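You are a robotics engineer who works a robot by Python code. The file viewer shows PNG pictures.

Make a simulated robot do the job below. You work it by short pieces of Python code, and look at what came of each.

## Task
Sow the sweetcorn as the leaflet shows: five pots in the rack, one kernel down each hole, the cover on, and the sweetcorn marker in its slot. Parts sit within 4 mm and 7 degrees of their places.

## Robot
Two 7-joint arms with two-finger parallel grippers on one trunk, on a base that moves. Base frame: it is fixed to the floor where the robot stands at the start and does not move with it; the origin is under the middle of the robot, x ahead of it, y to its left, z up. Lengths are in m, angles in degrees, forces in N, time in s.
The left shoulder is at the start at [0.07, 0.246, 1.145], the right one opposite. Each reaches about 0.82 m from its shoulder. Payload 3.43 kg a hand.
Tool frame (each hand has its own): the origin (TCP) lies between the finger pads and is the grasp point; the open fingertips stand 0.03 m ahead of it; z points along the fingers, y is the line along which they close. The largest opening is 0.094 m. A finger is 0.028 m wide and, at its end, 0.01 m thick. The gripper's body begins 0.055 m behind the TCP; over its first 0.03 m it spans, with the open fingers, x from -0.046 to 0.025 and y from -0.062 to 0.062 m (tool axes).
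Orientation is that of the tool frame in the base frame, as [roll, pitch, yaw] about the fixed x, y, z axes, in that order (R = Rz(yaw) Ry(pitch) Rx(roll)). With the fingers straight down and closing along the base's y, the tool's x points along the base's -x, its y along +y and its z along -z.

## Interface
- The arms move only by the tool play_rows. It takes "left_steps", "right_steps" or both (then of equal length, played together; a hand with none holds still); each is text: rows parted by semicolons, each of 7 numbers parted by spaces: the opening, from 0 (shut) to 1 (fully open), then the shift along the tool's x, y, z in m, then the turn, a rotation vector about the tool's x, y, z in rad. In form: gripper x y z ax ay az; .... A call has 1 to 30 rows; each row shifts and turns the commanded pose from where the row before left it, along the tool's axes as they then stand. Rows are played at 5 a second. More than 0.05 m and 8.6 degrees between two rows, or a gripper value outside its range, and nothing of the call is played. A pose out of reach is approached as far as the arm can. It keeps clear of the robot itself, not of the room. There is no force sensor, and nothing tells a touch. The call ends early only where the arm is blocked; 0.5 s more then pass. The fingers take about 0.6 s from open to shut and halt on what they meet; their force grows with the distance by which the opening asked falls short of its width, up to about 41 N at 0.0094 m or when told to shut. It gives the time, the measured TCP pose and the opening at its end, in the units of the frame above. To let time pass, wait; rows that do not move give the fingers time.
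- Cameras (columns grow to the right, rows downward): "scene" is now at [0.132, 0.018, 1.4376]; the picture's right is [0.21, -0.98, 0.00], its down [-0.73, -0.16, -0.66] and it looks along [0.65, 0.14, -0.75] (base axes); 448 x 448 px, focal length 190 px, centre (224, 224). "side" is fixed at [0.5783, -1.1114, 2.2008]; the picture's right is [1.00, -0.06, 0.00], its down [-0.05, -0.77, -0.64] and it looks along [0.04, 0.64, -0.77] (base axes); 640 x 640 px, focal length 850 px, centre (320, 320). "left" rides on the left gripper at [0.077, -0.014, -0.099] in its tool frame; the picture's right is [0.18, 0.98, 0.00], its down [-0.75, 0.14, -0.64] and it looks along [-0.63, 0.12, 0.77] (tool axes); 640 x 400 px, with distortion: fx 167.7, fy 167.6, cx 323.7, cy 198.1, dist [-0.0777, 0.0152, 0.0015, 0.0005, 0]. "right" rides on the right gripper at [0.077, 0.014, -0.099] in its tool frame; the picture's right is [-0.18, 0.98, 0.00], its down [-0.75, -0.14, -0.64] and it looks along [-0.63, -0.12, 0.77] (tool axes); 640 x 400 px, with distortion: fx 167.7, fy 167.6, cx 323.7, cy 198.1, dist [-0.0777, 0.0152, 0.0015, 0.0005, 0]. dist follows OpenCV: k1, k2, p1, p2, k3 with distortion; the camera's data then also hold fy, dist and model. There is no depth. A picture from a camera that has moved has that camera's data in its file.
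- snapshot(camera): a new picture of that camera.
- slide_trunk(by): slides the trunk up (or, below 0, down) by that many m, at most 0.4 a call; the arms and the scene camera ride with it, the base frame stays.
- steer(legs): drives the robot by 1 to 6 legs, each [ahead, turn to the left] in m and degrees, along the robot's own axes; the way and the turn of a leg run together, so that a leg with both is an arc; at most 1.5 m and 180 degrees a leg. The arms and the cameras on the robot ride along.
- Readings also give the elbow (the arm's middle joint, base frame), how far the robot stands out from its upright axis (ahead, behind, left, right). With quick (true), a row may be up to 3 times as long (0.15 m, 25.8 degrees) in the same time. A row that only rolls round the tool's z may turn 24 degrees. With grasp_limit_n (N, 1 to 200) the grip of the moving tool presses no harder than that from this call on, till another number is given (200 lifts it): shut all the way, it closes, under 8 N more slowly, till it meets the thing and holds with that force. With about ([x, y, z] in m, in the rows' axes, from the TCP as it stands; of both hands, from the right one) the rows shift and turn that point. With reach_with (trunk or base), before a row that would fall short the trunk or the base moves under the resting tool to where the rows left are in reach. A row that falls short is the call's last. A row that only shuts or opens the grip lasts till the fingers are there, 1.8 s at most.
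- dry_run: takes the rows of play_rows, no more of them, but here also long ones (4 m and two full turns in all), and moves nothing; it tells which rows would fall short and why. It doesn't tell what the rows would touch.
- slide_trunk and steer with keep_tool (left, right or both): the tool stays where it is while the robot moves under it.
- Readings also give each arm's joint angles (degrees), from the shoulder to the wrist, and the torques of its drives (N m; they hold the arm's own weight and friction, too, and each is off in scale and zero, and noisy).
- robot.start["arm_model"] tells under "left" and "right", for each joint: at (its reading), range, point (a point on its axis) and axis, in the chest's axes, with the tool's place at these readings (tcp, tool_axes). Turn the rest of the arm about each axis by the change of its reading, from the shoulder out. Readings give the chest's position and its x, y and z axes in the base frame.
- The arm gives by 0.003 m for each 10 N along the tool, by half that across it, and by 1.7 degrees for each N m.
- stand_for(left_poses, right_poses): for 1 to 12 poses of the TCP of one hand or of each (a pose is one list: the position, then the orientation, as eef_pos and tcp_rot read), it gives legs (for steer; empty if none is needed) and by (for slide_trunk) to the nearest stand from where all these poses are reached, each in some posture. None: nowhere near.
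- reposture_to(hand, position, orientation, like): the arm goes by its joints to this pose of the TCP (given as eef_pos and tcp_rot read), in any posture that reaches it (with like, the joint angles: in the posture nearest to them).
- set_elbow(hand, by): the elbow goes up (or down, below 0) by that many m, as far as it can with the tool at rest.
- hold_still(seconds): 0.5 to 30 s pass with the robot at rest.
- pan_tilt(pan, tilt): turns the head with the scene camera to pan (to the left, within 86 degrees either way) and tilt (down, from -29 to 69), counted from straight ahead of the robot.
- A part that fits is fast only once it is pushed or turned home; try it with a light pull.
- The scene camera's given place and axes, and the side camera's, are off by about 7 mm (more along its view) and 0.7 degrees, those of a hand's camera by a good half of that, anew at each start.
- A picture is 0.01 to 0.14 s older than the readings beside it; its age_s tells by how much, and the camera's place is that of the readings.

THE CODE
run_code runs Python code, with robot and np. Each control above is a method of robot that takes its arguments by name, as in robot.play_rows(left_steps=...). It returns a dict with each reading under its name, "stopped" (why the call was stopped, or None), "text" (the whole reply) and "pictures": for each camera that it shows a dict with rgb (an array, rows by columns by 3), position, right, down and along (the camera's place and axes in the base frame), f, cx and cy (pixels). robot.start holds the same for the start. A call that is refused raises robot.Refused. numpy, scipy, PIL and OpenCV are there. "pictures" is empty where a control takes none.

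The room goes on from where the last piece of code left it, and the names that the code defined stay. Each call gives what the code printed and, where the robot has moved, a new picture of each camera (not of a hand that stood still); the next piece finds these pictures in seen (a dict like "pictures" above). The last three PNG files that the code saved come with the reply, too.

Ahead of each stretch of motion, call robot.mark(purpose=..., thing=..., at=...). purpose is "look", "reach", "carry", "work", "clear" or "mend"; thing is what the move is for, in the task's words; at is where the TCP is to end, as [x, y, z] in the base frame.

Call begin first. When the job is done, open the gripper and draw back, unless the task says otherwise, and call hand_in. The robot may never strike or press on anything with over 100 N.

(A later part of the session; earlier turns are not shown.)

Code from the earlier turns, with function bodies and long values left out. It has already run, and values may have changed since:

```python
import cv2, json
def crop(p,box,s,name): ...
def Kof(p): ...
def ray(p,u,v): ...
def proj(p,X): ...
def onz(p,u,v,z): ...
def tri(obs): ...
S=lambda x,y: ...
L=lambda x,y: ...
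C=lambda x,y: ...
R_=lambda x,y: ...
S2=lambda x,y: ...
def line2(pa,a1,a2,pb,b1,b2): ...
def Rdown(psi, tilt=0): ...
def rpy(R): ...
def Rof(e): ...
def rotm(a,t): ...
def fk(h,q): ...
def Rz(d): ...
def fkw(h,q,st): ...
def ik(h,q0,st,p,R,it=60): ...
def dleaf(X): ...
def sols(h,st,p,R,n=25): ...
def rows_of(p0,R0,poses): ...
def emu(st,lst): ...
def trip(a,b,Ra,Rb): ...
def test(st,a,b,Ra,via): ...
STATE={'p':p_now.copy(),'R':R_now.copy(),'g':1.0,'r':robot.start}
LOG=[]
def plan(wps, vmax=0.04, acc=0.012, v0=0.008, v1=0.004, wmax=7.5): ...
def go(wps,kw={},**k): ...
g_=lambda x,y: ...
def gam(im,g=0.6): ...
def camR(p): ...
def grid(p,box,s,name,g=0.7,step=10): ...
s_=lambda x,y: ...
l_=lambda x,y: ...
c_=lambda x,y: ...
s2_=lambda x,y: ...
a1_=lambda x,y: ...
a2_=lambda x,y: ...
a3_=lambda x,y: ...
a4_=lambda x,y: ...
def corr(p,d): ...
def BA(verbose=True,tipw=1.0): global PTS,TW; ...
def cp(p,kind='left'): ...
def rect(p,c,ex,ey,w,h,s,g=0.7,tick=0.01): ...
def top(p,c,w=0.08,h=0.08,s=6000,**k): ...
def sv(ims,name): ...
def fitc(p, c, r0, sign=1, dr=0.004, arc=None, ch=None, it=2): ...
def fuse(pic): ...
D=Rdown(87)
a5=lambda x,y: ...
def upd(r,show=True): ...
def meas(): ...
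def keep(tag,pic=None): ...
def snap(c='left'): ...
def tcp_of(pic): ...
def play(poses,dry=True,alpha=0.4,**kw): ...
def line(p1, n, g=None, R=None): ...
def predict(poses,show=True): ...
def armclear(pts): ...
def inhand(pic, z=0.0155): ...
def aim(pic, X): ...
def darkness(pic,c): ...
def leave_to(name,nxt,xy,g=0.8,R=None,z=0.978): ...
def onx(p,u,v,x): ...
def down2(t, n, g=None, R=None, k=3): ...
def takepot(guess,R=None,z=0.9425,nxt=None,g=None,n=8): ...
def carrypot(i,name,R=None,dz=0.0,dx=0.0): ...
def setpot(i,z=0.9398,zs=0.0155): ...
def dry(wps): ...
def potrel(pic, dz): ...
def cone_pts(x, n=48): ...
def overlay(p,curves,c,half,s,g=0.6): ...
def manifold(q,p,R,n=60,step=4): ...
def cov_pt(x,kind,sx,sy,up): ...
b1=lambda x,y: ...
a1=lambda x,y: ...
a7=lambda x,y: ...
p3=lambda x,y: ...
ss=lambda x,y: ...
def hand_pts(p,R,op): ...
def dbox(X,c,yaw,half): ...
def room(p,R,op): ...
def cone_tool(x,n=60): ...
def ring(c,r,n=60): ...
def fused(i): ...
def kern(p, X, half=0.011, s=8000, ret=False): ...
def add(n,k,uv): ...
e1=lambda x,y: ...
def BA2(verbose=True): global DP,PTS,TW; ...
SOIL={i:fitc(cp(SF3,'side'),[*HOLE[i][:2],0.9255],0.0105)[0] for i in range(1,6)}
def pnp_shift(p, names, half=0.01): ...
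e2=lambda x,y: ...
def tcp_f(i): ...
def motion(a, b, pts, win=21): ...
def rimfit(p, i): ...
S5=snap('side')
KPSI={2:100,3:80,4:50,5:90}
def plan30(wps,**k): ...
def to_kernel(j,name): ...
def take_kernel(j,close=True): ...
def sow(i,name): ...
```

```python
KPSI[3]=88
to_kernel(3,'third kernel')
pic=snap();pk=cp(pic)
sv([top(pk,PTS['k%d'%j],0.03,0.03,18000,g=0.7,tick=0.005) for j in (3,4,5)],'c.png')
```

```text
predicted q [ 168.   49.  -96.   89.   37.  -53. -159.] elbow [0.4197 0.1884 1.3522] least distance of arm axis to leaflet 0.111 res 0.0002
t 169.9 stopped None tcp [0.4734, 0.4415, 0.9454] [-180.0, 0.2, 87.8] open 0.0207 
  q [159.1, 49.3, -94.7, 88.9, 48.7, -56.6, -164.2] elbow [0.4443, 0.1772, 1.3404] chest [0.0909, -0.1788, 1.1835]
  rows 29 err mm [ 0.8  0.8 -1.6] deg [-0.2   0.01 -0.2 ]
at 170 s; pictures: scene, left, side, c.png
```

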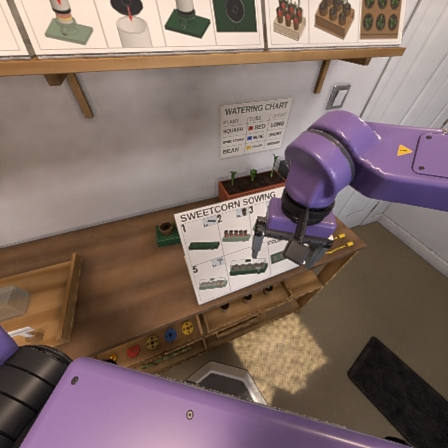

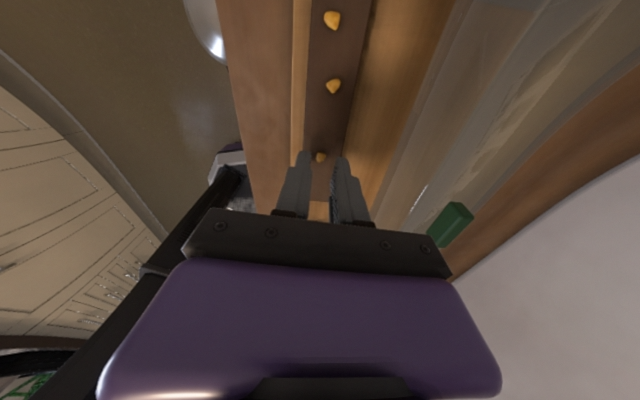

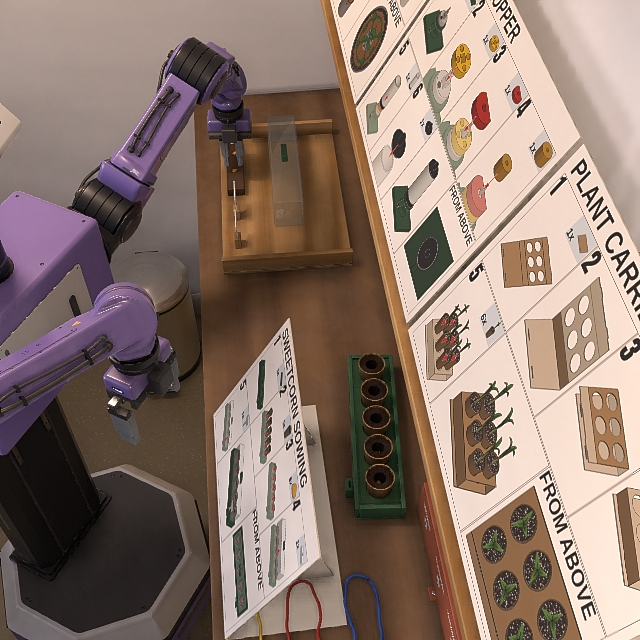

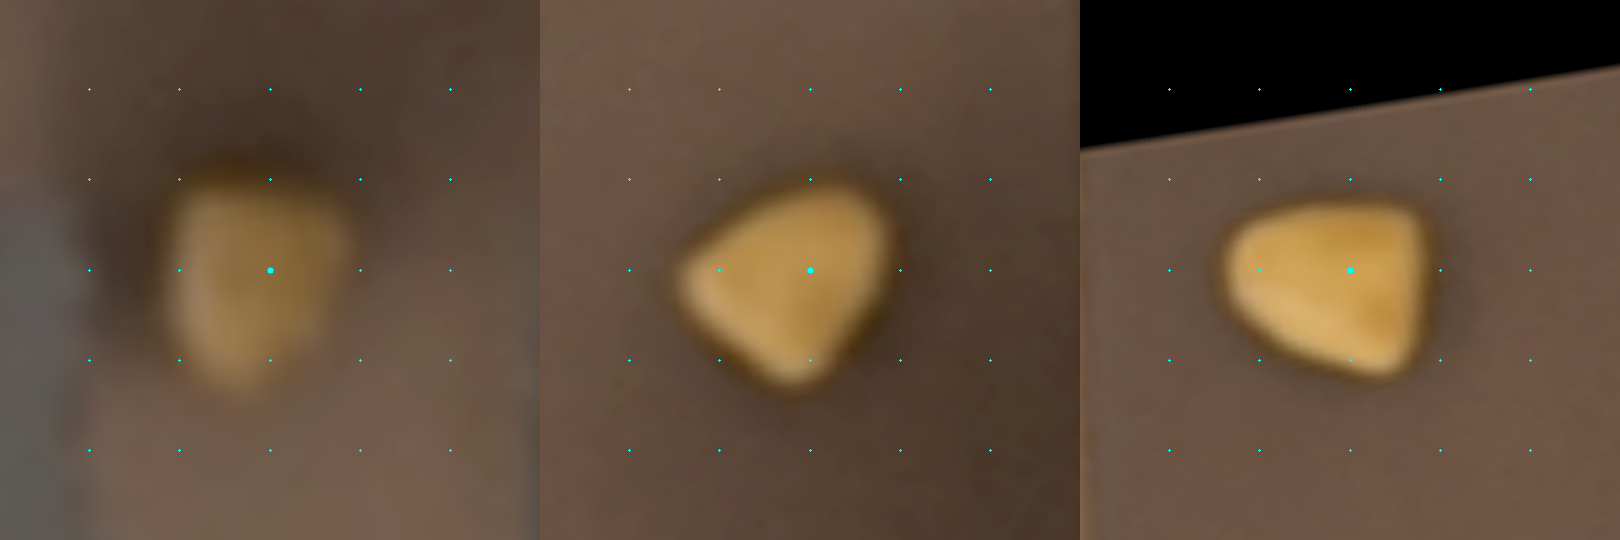

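```python
KPSI[4]=228;KPSI[5]=174
take_kernel(3)
```

```text
(array([ 0.0008,  0.0008, -0.0003]), 3, array([ 0.04, -0.25,  0.21,  0.38, -0.18, -0.17])) [0.474  0.4423 0.9453] [0.4728 0.4409 0.9465]
target [0.4714 0.4393 0.9218]
t 171.8 stopped None tcp [0.4726, 0.4387, 0.921] [-180.0, 0.2, 87.8] open 0.0207 
  q [159.0, 52.0, -93.3, 88.8, 48.1, -53.1, -165.6] elbow [0.4468, 0.1851, 1.3303] chest [0.0909, -0.1788, 1.1835]
  rows 8 err mm [ 1.2 -0.6 -0.8] deg [-0.2   0.01 -0.2 ]
(array([ 0.0009,  0.0013, -0.    ]), 1, array([ 0.03, -0.03])) real [0.4733 0.44   0.9216]
t 173.0 stopped None tcp [0.4724, 0.4391, 0.9206] [-180.0, 0.2, 87.8] open 0.0075 
  q [159.1, 52.1, -93.3, 88.7, 48.0, -53.2, -165.6] elbow [0.4464, 0.1867, 1.3297] chest [0.091, -0.1789, 1.1835]
  rows 1 err mm [ 1.  -0.2 -1.2] deg [-0.2   0.01 -0.2 ]
at 173 s; pictures: scene, left, side, a.png
```

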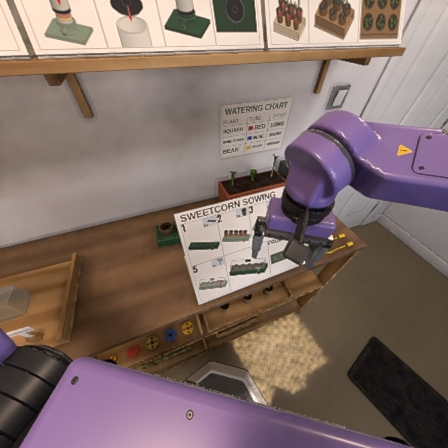

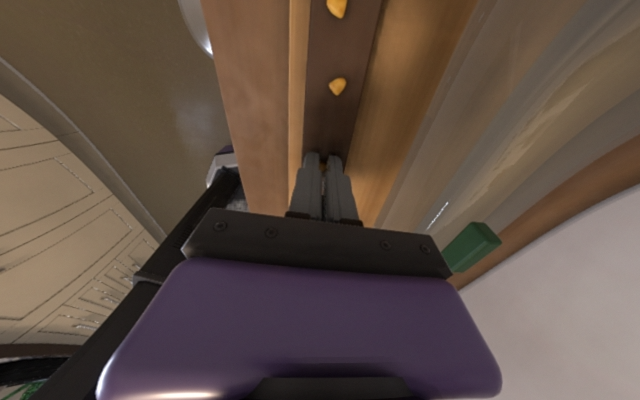

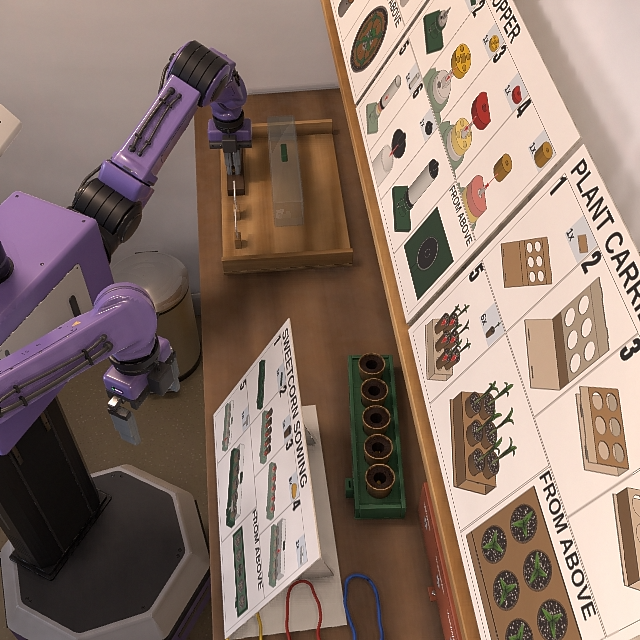

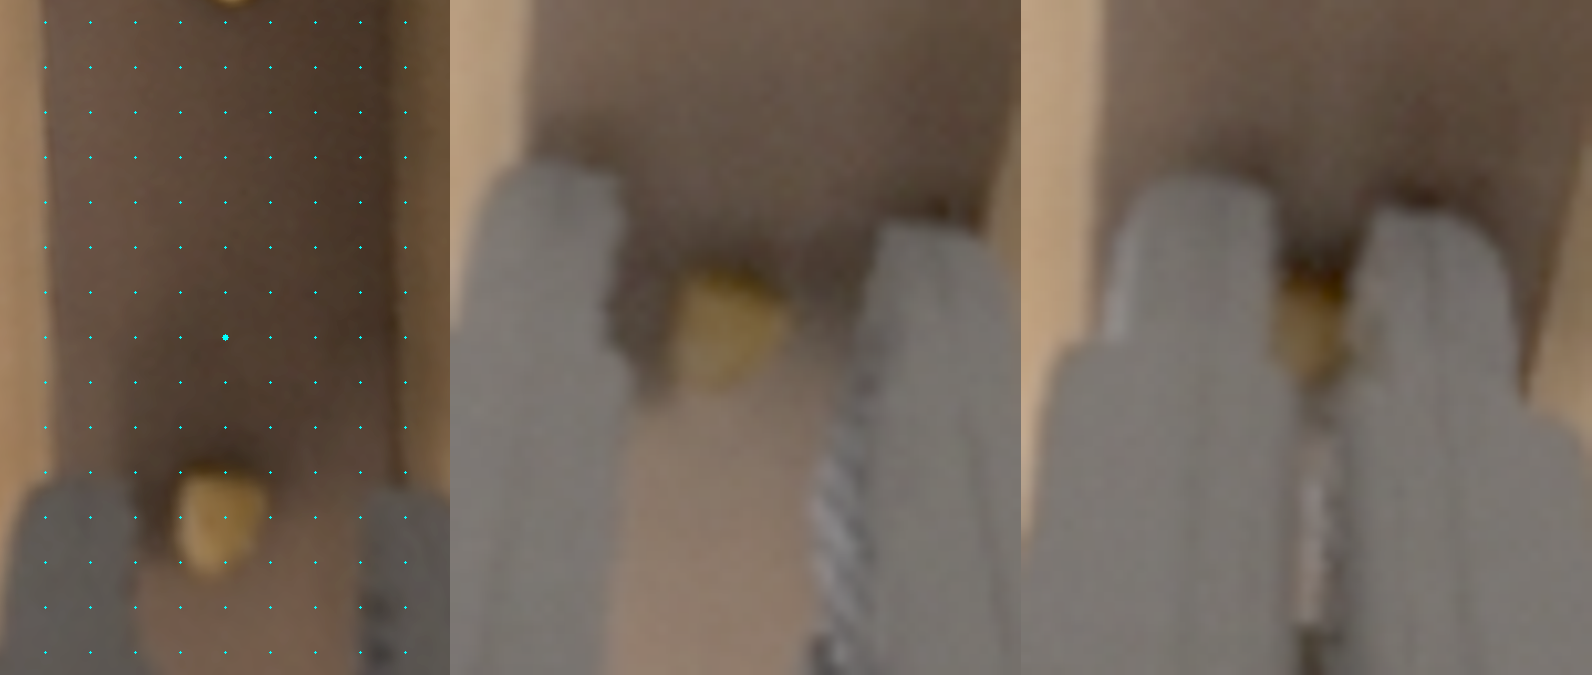

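```python
import inspect
def sow(i,name,kx=0.0):
    s=SOIL[i];p0=STATE['p']
    robot.mark(purpose='carry',thing=name+' to the hole of its pot',at=[float(s[0]),float(s[1]),0.965])
    ps=plan30([([p0[0]+0.004,p0[1]+0.002,1.035],None,0,0.05),([0.725,0.02,1.02],D,0,0.18),([s[0],s[1],1.005],D,0,0.03),([s[0],s[1],0.978],D,0)],v0=0.003,v1=0.002)
    q,mc=predict(ps);assert mc>0.07
    play(ps,alpha=0.3)
    pic=keep('kernel over h%d'%i,snap());n=len(LOG)-1;p=cp(fused(n));f=rimfit(p,i);real=tcp_f(n)[0];print('rim',f,'soil',s,'real',real)
    ims=[overlay(p,[ring(s,0.0105),ring(f[0],0.0222)],s,36,8,0.45)]
    ok=np.linalg.norm(f[0][:2]-s[:2])<0.003 and f[2]<0.3 and STATE['r']['left_opening']>0.005
    if ok:
        hole=f[0]+[0.0002,-0.0006-kx,0];t=np.array([hole[0],hole[1],0.965])+(STATE['p']-real)
        play(down2(t,4,R=D,k=2),alpha=0)
        pic=keep('kernel at h%d'%i,snap());n=len(LOG)-1;p=cp(fused(n));f=rimfit(p,i);e=(f[0]-tcp_f(n)[0])[:2]-[0,kx];print('offset mm',e*1000,f[1:])
        ims.append(overlay(p,[ring(f[0],0.0222)],s,36,8,0.45))
        if np.linalg.norm(e)<0.0025:
            robot.mark(purpose='work',thing=name+' (let it down the hole)',at=[float(a) for a in t])
            play([(0.12,STATE['p'],STATE['R']),(0.16,STATE['p'],STATE['R']),(0.2,STATE['p'],STATE['R'])],alpha=0)
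            pic=keep('dropped h%d'%i,snap());ims.append(overlay(cp(fused(len(LOG)-1)),[],s,36,8,0.45))
    sv(ims,'a.png');sv([overlay(cp(snap('side'),'side'),[],s-[0,0.04,0],55,8,0.5)],'b.png')
sow(3,'third kernel',kx=0.0012)
```

```text
predicted q [124. -21. -23.  73.  56. -70. -60.] elbow [ 0.4381 -0.2023  1.3152] least distance of arm axis to leaflet 0.113 res 0.0002
t 179.1 stopped None tcp [0.7272, -0.2896, 0.9788] [179.8, 0.0, 87.1] open 0.0075 
  q [127.2, -11.5, -10.2, 73.5, 35.9, -65.2, -52.6] elbow [0.4617, -0.166, 1.3308] chest [0.0909, -0.1791, 1.1836]
  rows 29 err mm [ 0.1 -0.2  0.8] deg [-0.01 -0.2   0.1 ]
rim (array([ 0.727 , -0.2884,  0.9305]), np.float64(0.0224), 0.12, 72) soil [ 0.7271 -0.2894  0.9255] real [ 0.7268 -0.2891  0.9785]
t 180.3 stopped None tcp [0.7284, -0.2913, 0.9636] [179.8, 0.0, 87.1] open 0.0075 
  q [125.4, -11.4, -10.2, 72.8, 35.5, -63.8, -53.0] elbow [0.4634, -0.1711, 1.3237] chest [0.0909, -0.1791, 1.1836]
  rows 4 err mm [ 0.8 -0.7 -1.2] deg [-0.01 -0.2   0.1 ]
offset mm [-1.4063  1.3366] (np.float64(0.0221), 0.1, 72)
t 181.3 stopped None tcp [0.727, -0.2904, 0.9643] [179.8, 0.0, 87.1] open 0.0192 
  q [125.5, -11.4, -10.1, 73.0, 35.5, -63.6, -53.1] elbow [0.4634, -0.1711, 1.3237] chest [0.0909, -0.1791, 1.1836]
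  rows 3 err mm [-0.6  0.2 -0.5] deg [-0.01 -0.2   0.1 ]
at 181 s; pictures: scene, left, side, a.png, b.png
```

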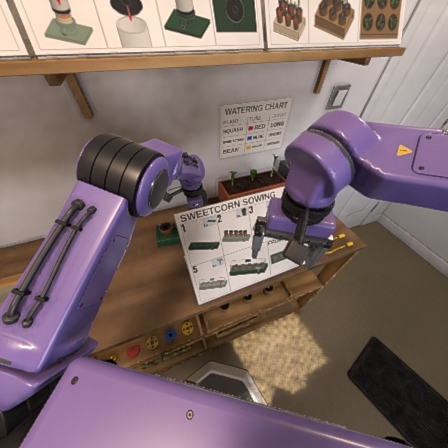

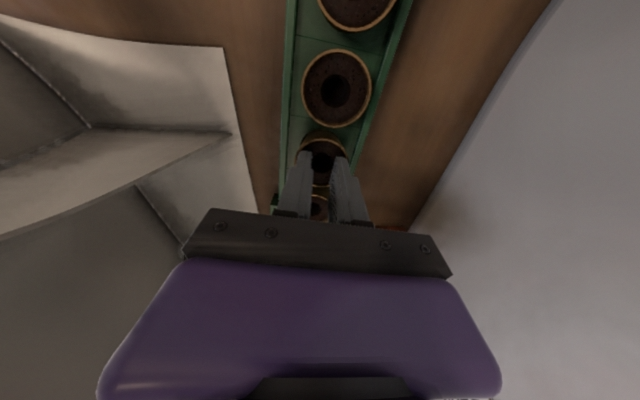

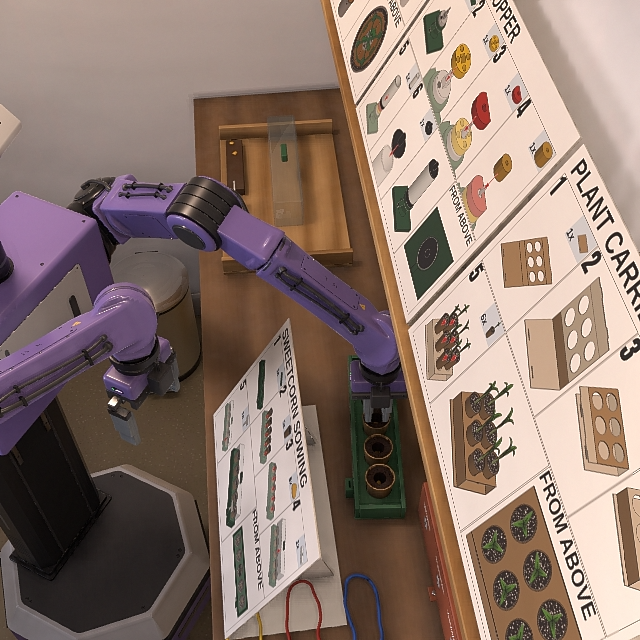

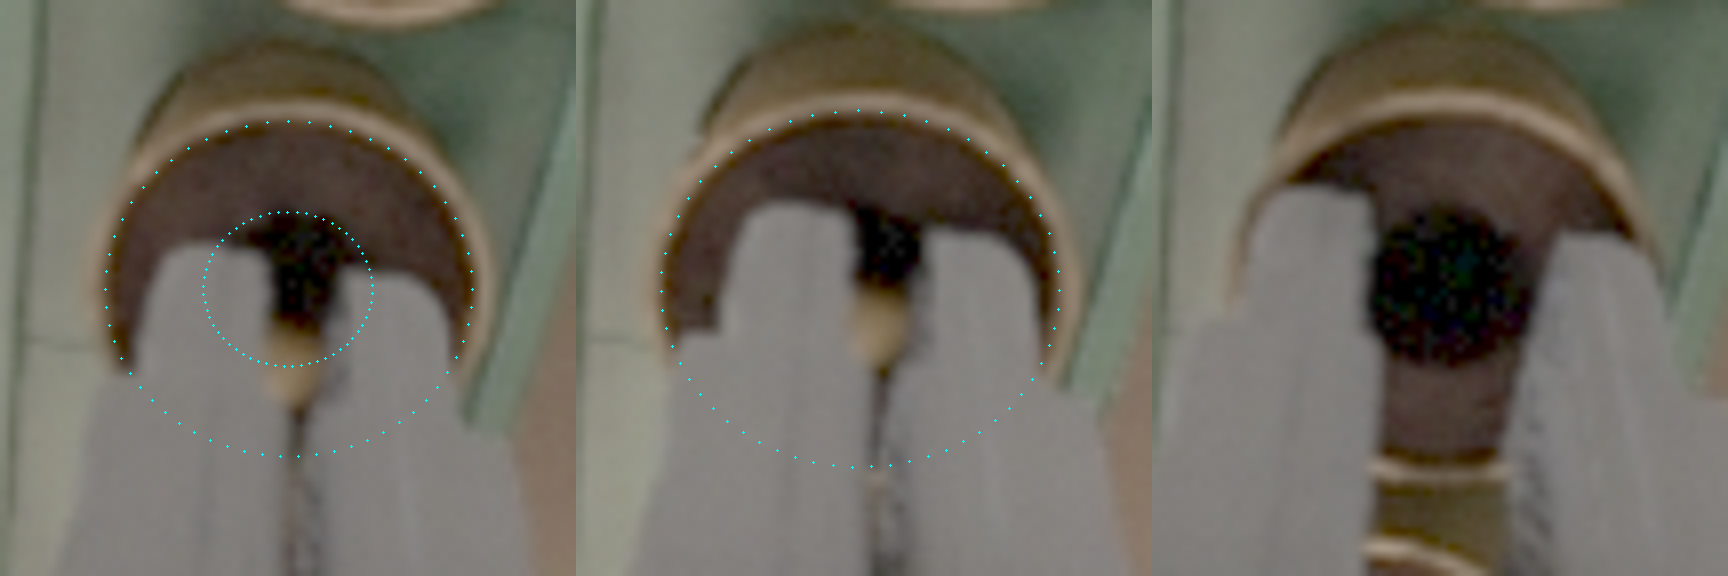

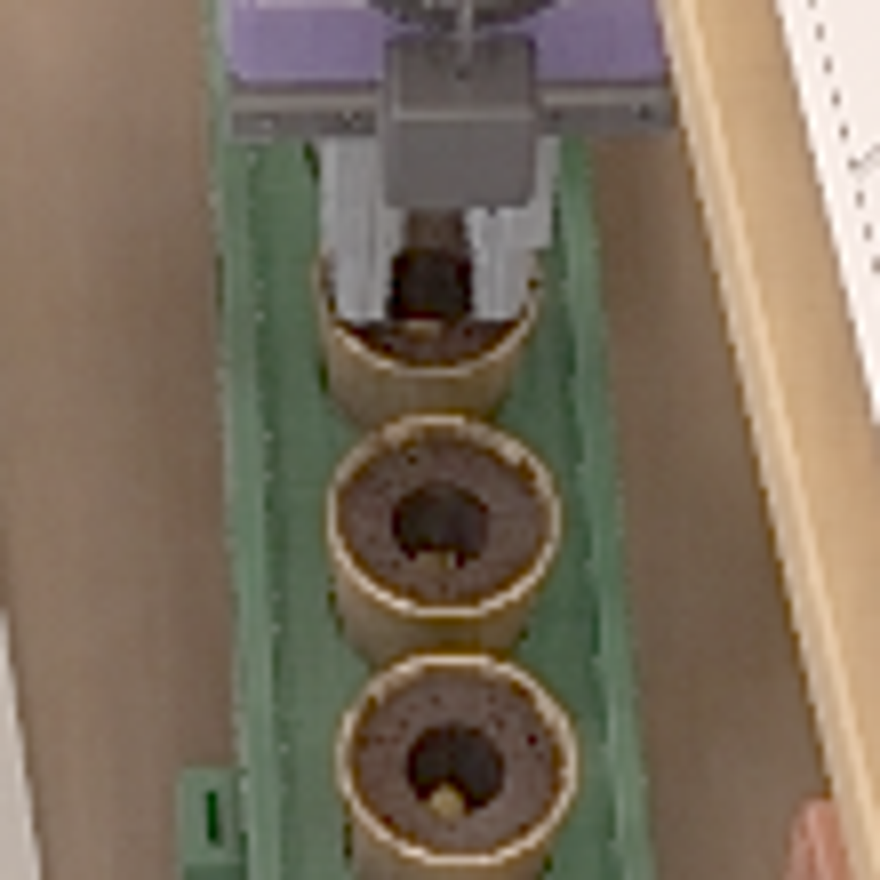

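```python
def to_kernel(j,name):
    k=PTS['k%d'%j];Rk=Rdown(KPSI[j]);p0=STATE['p'];Rv=Rdown(87+(KPSI[j]-87)*0.3)
    robot.mark(purpose='reach',thing=name,at=[float(k[0]),float(k[1]),0.9208])
    ps=plan30([([p0[0],p0[1],1.005],D,0.2,0.025),([0.725,0.02,1.02],Rv,0.22,0.18),([k[0]+0.004,k[1],1.035],Rk,0.22,0.05),([k[0],k[1],0.947],Rk,0.22)],v0=0.004,v1=0.002,wmax=8.4)
    predict(ps);play(ps,alpha=0.3)
to_kernel(4,'fourth kernel')
```

```text
predicted q [ 162.   60. -100.   70.   52.  -67.  -19.] elbow [0.4353 0.2127 1.299 ] least distance of arm axis to leaflet 0.119 res 0.0
t 187.7 stopped None tcp [0.4758, 0.5048, 0.9465] [179.7, -0.1, -132.1] open 0.0202 
  q [150.9, 61.0, -98.0, 69.9, 61.9, -70.3, -22.1] elbow [0.4529, 0.2023, 1.2854] chest [0.091, -0.1785, 1.1833]
  rows 30 err mm [ 1.8  0.5 -0.5] deg [ 0.13  0.29 -0.1 ]
at 188 s; pictures: scene, left, side
```

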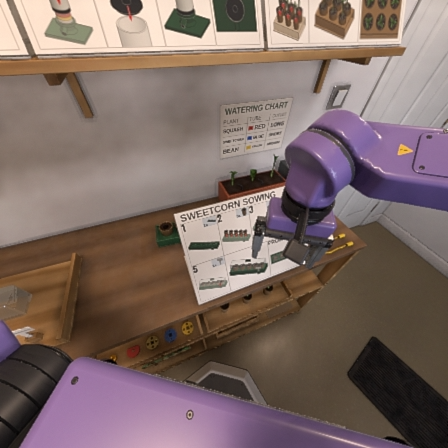

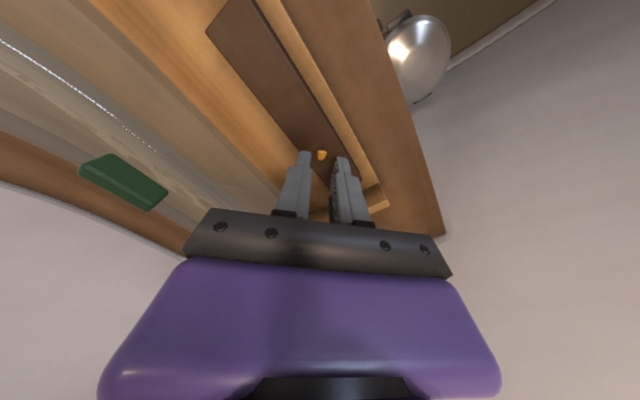

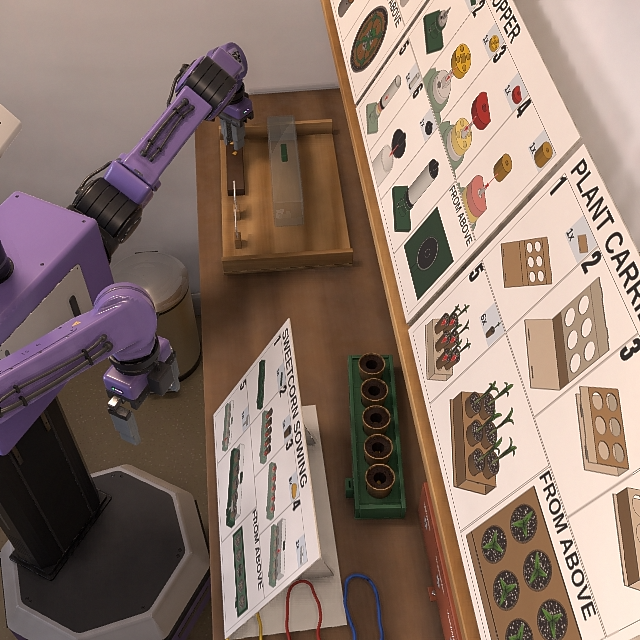

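```python
def take_kernel(j):
    names=['k%d'%j];k=PTS['k%d'%j];Rk=Rdown(KPSI[j])
    keep('hover k%d'%j);i=len(LOG)-1;p=cp(fused(i));o=kern(p,k);real=tcp_f(i)[0];kk=onz(p,*o[0],k[2]);print('kernel',kk,'tcp',real,STATE['p'])
    assert np.linalg.norm(kk-k)<0.003
    t=np.array([kk[0],kk[1],0.9204])+(STATE['p']-real);t[2]=0.9204+0.6*(STATE['p'][2]-real[2]);print('target',t)
    play(down2(t,8,R=Rk,k=3),alpha=0)
    pic=keep('at k%d'%j,snap());i=len(LOG)-1;real=tcp_f(i)[0];print('real',real)
    ims=[top(p,k+[0,0.0,0],0.05,0.075,9000,g=0.7,tick=0.005),cv2.resize(grid(pic,(295,135,350,200),10,None,0.5),(571,675))]
    if np.linalg.norm(real[:2]-kk[:2])<0.003 and real[2]<0.9218:
        play([(0.0,STATE['p'],STATE['R'])],alpha=0,grasp_limit_n=7)
        pic=keep('held k%d'%j,snap());ims.append(cv2.resize(grid(pic,(295,135,350,200),10,None,0.5),(571,675)))
    sv(ims,'a.png')
take_kernel(4)
```

```text
kernel [0.4744 0.5045 0.8916] tcp [0.4754 0.506  0.9461] [0.4746 0.5045 0.9468]
target [0.4735 0.503  0.9209]
t 189.7 stopped None tcp [0.4753, 0.5041, 0.9204] [-179.8, 0.1, -132.0] open 0.0202 
  q [150.6, 63.5, -96.1, 69.7, 61.3, -67.1, -23.7] elbow [0.4509, 0.2147, 1.2743] chest [0.091, -0.1784, 1.1833]
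  rows 8 err mm [ 1.8  1.1 -0.5] deg [-0.06 -0.22 -0.  ]
real [0.4746 0.5052 0.9207]
t 190.9 stopped None tcp [0.4754, 0.5038, 0.9204] [-179.8, 0.1, -132.0] open 0.0081 
  q [150.6, 63.4, -96.0, 69.7, 61.3, -67.0, -23.7] elbow [0.4535, 0.2119, 1.2749] chest [0.091, -0.1785, 1.1833]
  rows 1 err mm [ 1.9  0.8 -0.5] deg [-0.06 -0.22 -0.  ]
at 191 s; pictures: scene, left, side, a.png
```

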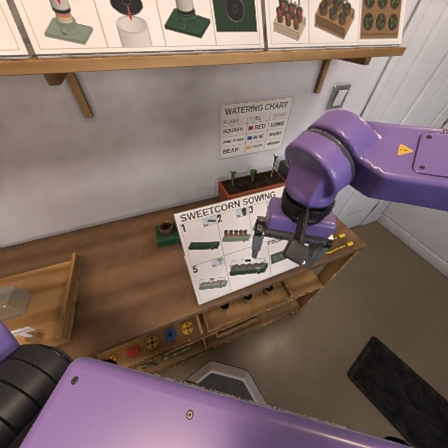

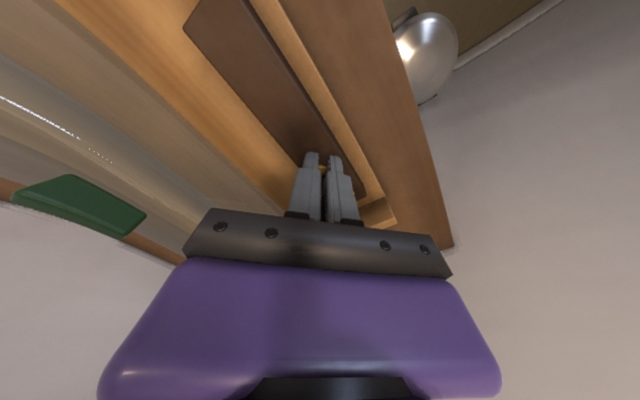

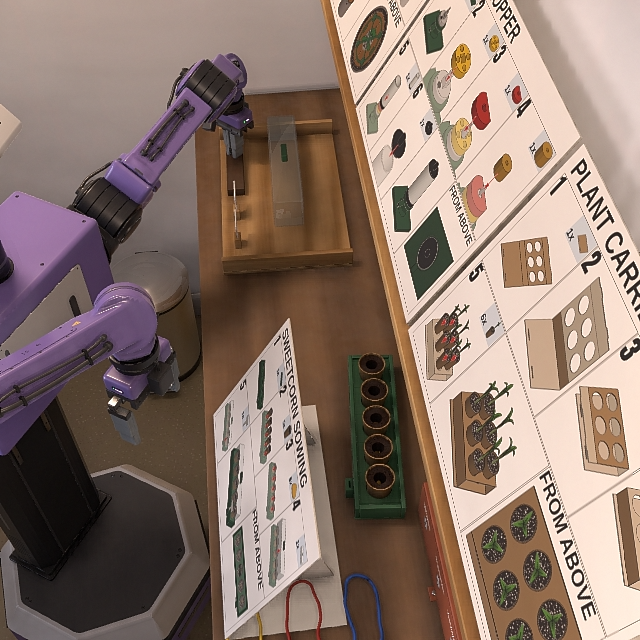

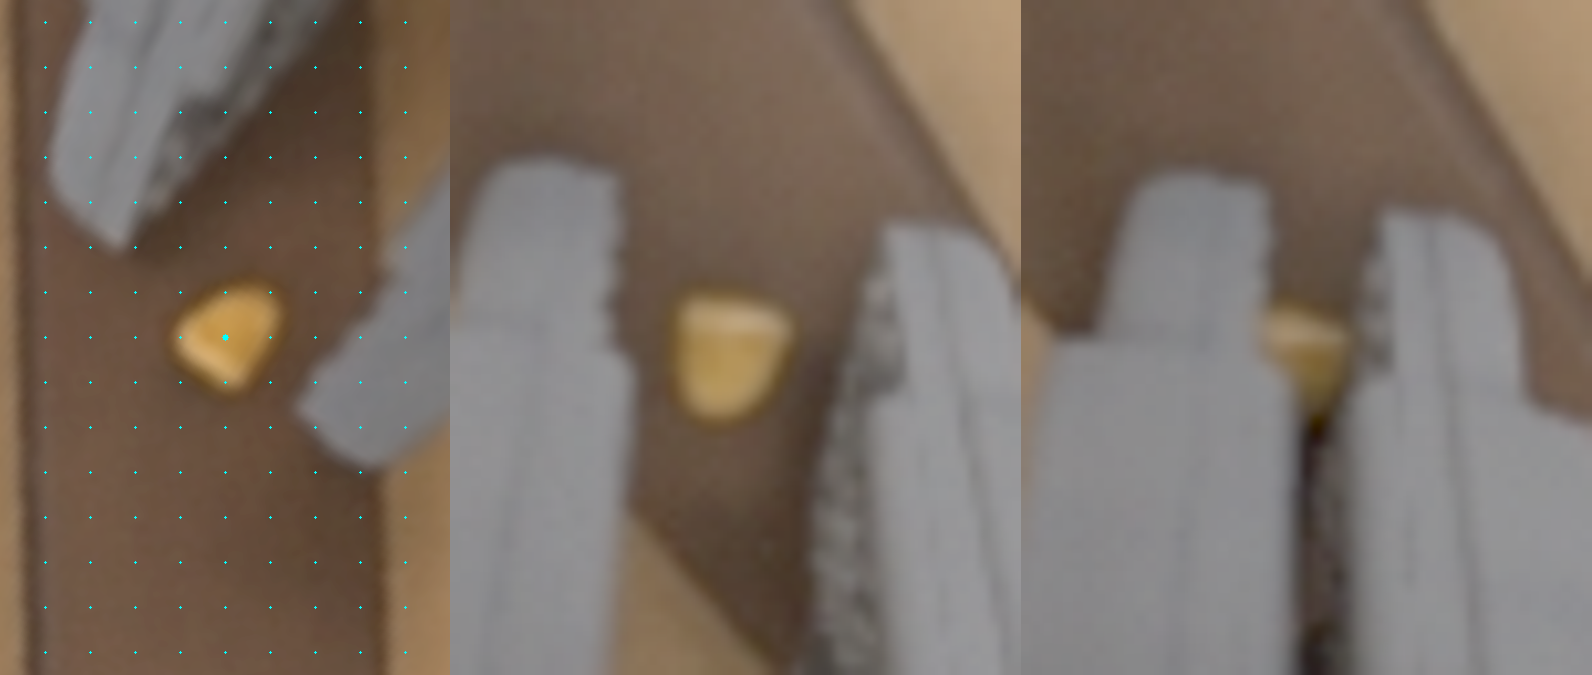

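```python
def sow(i,name,kx=0.0,psi0=87):
    s=SOIL[i];p0=STATE['p']
    robot.mark(purpose='carry',thing=name+' to the hole of its pot',at=[float(s[0]),float(s[1]),0.965])
    ps=plan30([([p0[0]+0.004,p0[1]+0.002,1.035],None,0,0.05),([0.725,0.04,1.02],Rdown(87+(psi0-87)*0.27),0,0.16),([s[0],s[1],1.005],D,0,0.03),([s[0],s[1],0.978],D,0)],v0=0.003,v1=0.002,wmax=8.4)
    q,mc=predict(ps);assert mc>0.07
    play(ps,alpha=0.3)
    pic=keep('kernel over h%d'%i,snap());n=len(LOG)-1;p=cp(fused(n));f=rimfit(p,i);real=tcp_f(n)[0];print('rim',f,'soil',s,'real',real)
    ims=[overlay(p,[ring(s,0.0105),ring(f[0],0.0222)],s,36,8,0.45)]
    ok=np.linalg.norm(f[0][:2]-s[:2])<0.003 and f[2]<0.3 and STATE['r']['left_opening']>0.005
    if ok:
        hole=f[0]+[0.0002,-0.0003-kx,0];t=np.array([hole[0],hole[1],0.965])+(STATE['p']-real)
        play(down2(t,4,R=D,k=2),alpha=0)
        pic=keep('kernel at h%d'%i,snap());n=len(LOG)-1;p=cp(fused(n));f=rimfit(p,i);e=(f[0]-tcp_f(n)[0])[:2]-[0,kx];print('offset mm',e*1000,f[1:])
        ims.append(overlay(p,[ring(f[0],0.0222)],s,36,8,0.45))
        if np.linalg.norm(e)<0.0025:
            robot.mark(purpose='work',thing=name+' (let it down the hole)',at=[float(a) for a in t])
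            play([(0.12,STATE['p'],STATE['R']),(0.16,STATE['p'],STATE['R']),(0.2,STATE['p'],STATE['R'])],alpha=0)
            pic=keep('dropped h%d'%i,snap());ims.append(overlay(cp(fused(len(LOG)-1)),[],s,36,8,0.45))
    sv(ims,'a.png');sv([overlay(cp(snap('side'),'side'),[],s-[0,0.07,0],70,7,0.5)],'b.png')
sow(2,'fourth kernel',kx=-0.0004,psi0=228)
```

```text
predicted q [129. -15. -21.  82.  50. -64. -68.] elbow [ 0.4463 -0.1757  1.3397] least distance of arm axis to leaflet 0.124 res 0.0
t 197.3 stopped None tcp [0.7306, -0.2313, 0.9777] [179.8, 0.0, 86.9] open 0.0081 
  q [130.3, -11.7, -17.2, 82.3, 42.7, -62.1, -65.0] elbow [0.4545, -0.1632, 1.3469] chest [0.0914, -0.1785, 1.1844]
  rows 30 err mm [ 0.8 -1.2 -0.3] deg [-0.01 -0.2  -0.1 ]
rim (array([ 0.7287, -0.2291,  0.9305]), np.float64(0.0223), 0.12, 72) soil [ 0.7298 -0.2301  0.9255] real [ 0.7295 -0.2307  0.9779]
t 198.5 stopped None tcp [0.7286, -0.228, 0.9656] [179.8, 0.0, 86.9] open 0.0081 
  q [129.0, -11.4, -17.1, 82.5, 42.3, -60.2, -65.9] elbow [0.4559, -0.1595, 1.3408] chest [0.0915, -0.1785, 1.1843]
  rows 4 err mm [-0.8  0.8  0.6] deg [-0.01 -0.2  -0.1 ]
offset mm [-0.4978  0.2208] (np.float64(0.0223), 0.04, 72)
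t 199.4 stopped None tcp [0.7288, -0.2281, 0.9661] [179.8, 0.0, 86.9] open 0.0186 
  q [129.0, -11.4, -17.1, 82.4, 42.3, -60.3, -65.8] elbow [0.4559, -0.1595, 1.3408] chest [0.0914, -0.1785, 1.1843]
  rows 3 err mm [-0.6  0.7  1.1] deg [-0.01 -0.2  -0.1 ]
at 199 s; pictures: scene, left, side, a.png, b.png
```

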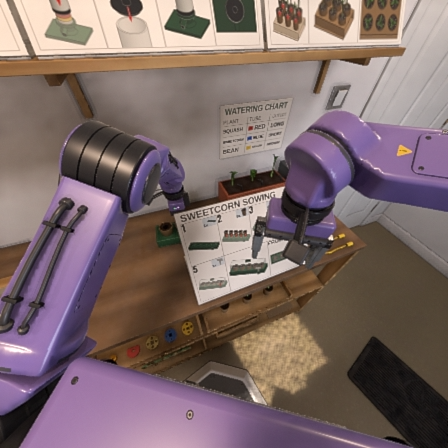

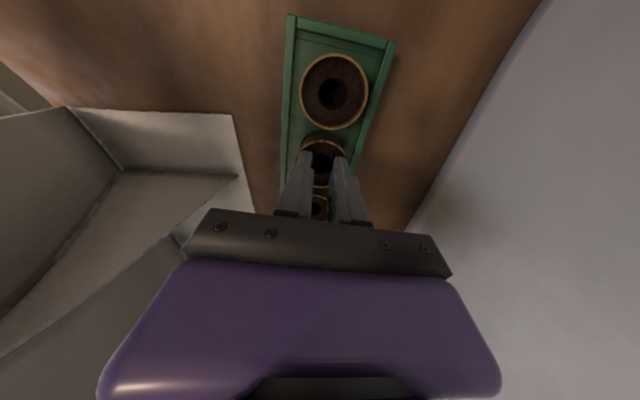

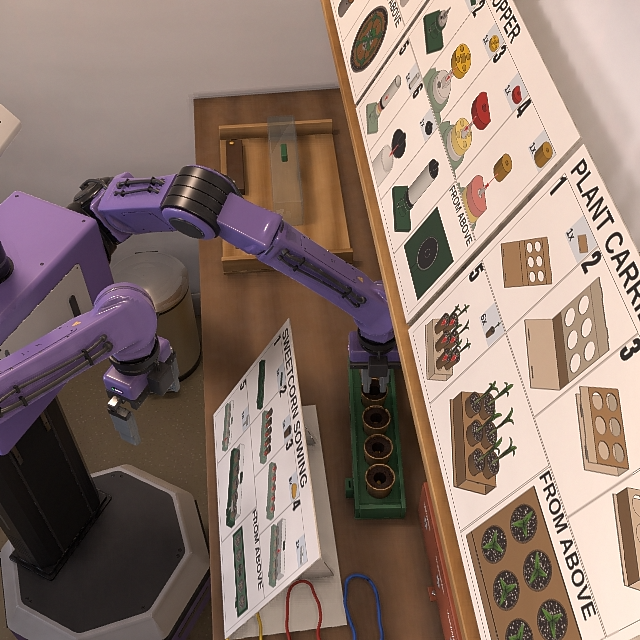

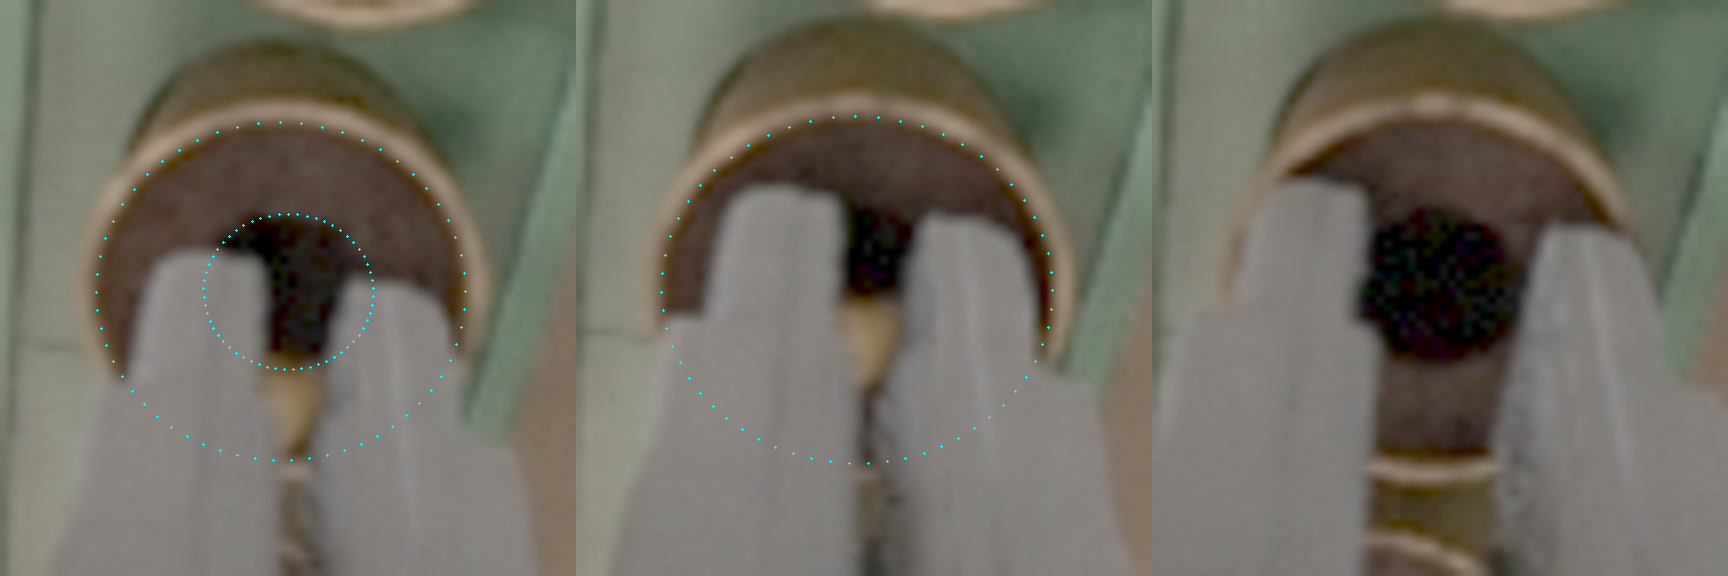

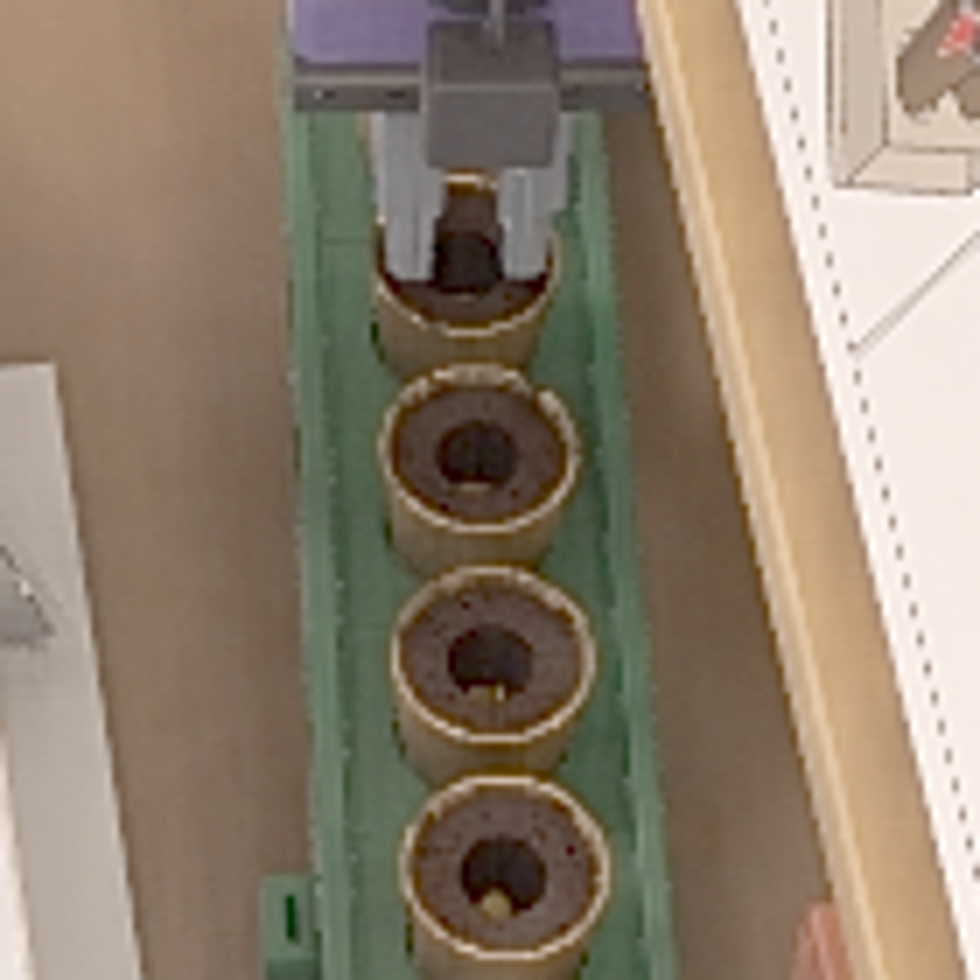

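```python
to_kernel(5,'fifth kernel')
```

```text
predicted q [ 168.   68. -109.   57.   54.  -74.  -70.] elbow [0.4219 0.2366 1.2683] least distance of arm axis to leaflet 0.123 res 0.0
t 205.6 stopped None tcp [0.4668, 0.5438, 0.9475] [179.8, 0.1, 173.7] open 0.0207 
  q [149.9, 69.5, -103.7, 56.9, 70.2, -78.7, -73.8] elbow [0.4442, 0.2253, 1.2516] chest [0.0902, -0.178, 1.1826]
  rows 29 err mm [0.7 1.2 0.5] deg [ 0.19 -0.12 -0.3 ]
at 206 s; pictures: scene, left, side
```

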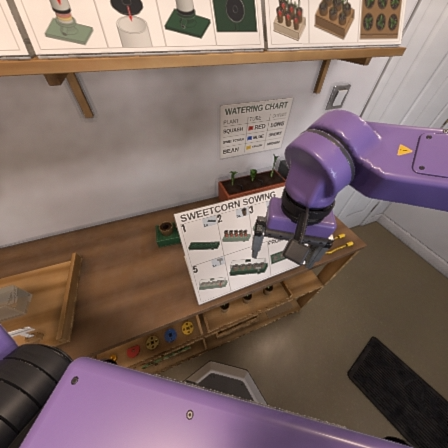

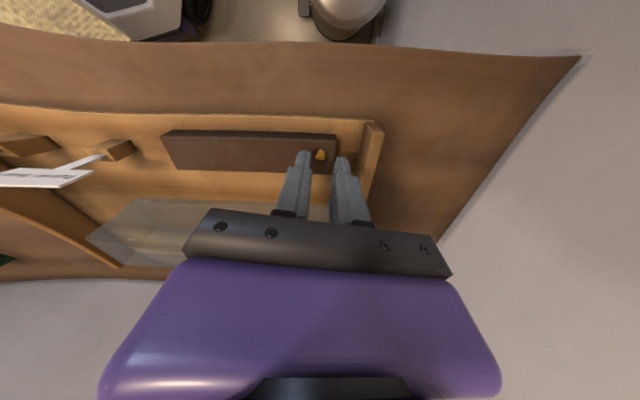

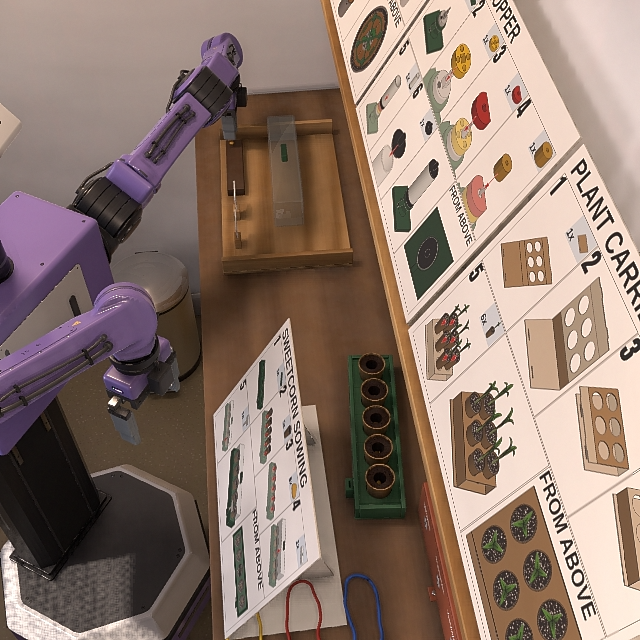

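```python
SDk=seen['side']
take_kernel(5)
sv([overlay(cp(SDk,'side'),[],SOIL[3],95,6,0.5)],'b.png')
```

```text
kernel [0.4658 0.5427 0.8916] tcp [0.4668 0.5439 0.9473] [0.4663 0.5429 0.9471]
target [0.4653 0.5417 0.9203]
t 207.7 stopped None tcp [0.466, 0.5425, 0.9195] [179.9, 0.1, 174.2] open 0.0207 
  q [149.0, 72.1, -100.8, 56.0, 68.4, -75.3, -74.2] elbow [0.443, 0.2283, 1.2408] chest [0.0901, -0.178, 1.1826]
  rows 8 err mm [ 0.7  0.8 -0.8] deg [ 0.09 -0.11  0.2 ]
real [0.4664 0.5425 0.9201]
t 209.4 stopped None tcp [0.4655, 0.542, 0.9194] [179.9, 0.0, 174.2] open 0.0075 
  q [149.0, 72.1, -100.7, 56.2, 68.3, -75.3, -74.2] elbow [0.443, 0.2283, 1.2408] chest [0.0901, -0.1782, 1.1826]
  rows 1 err mm [ 0.2  0.3 -0.9] deg [ 0.1  -0.01  0.2 ]
at 209 s; pictures: scene, left, side, a.png, b.png
```

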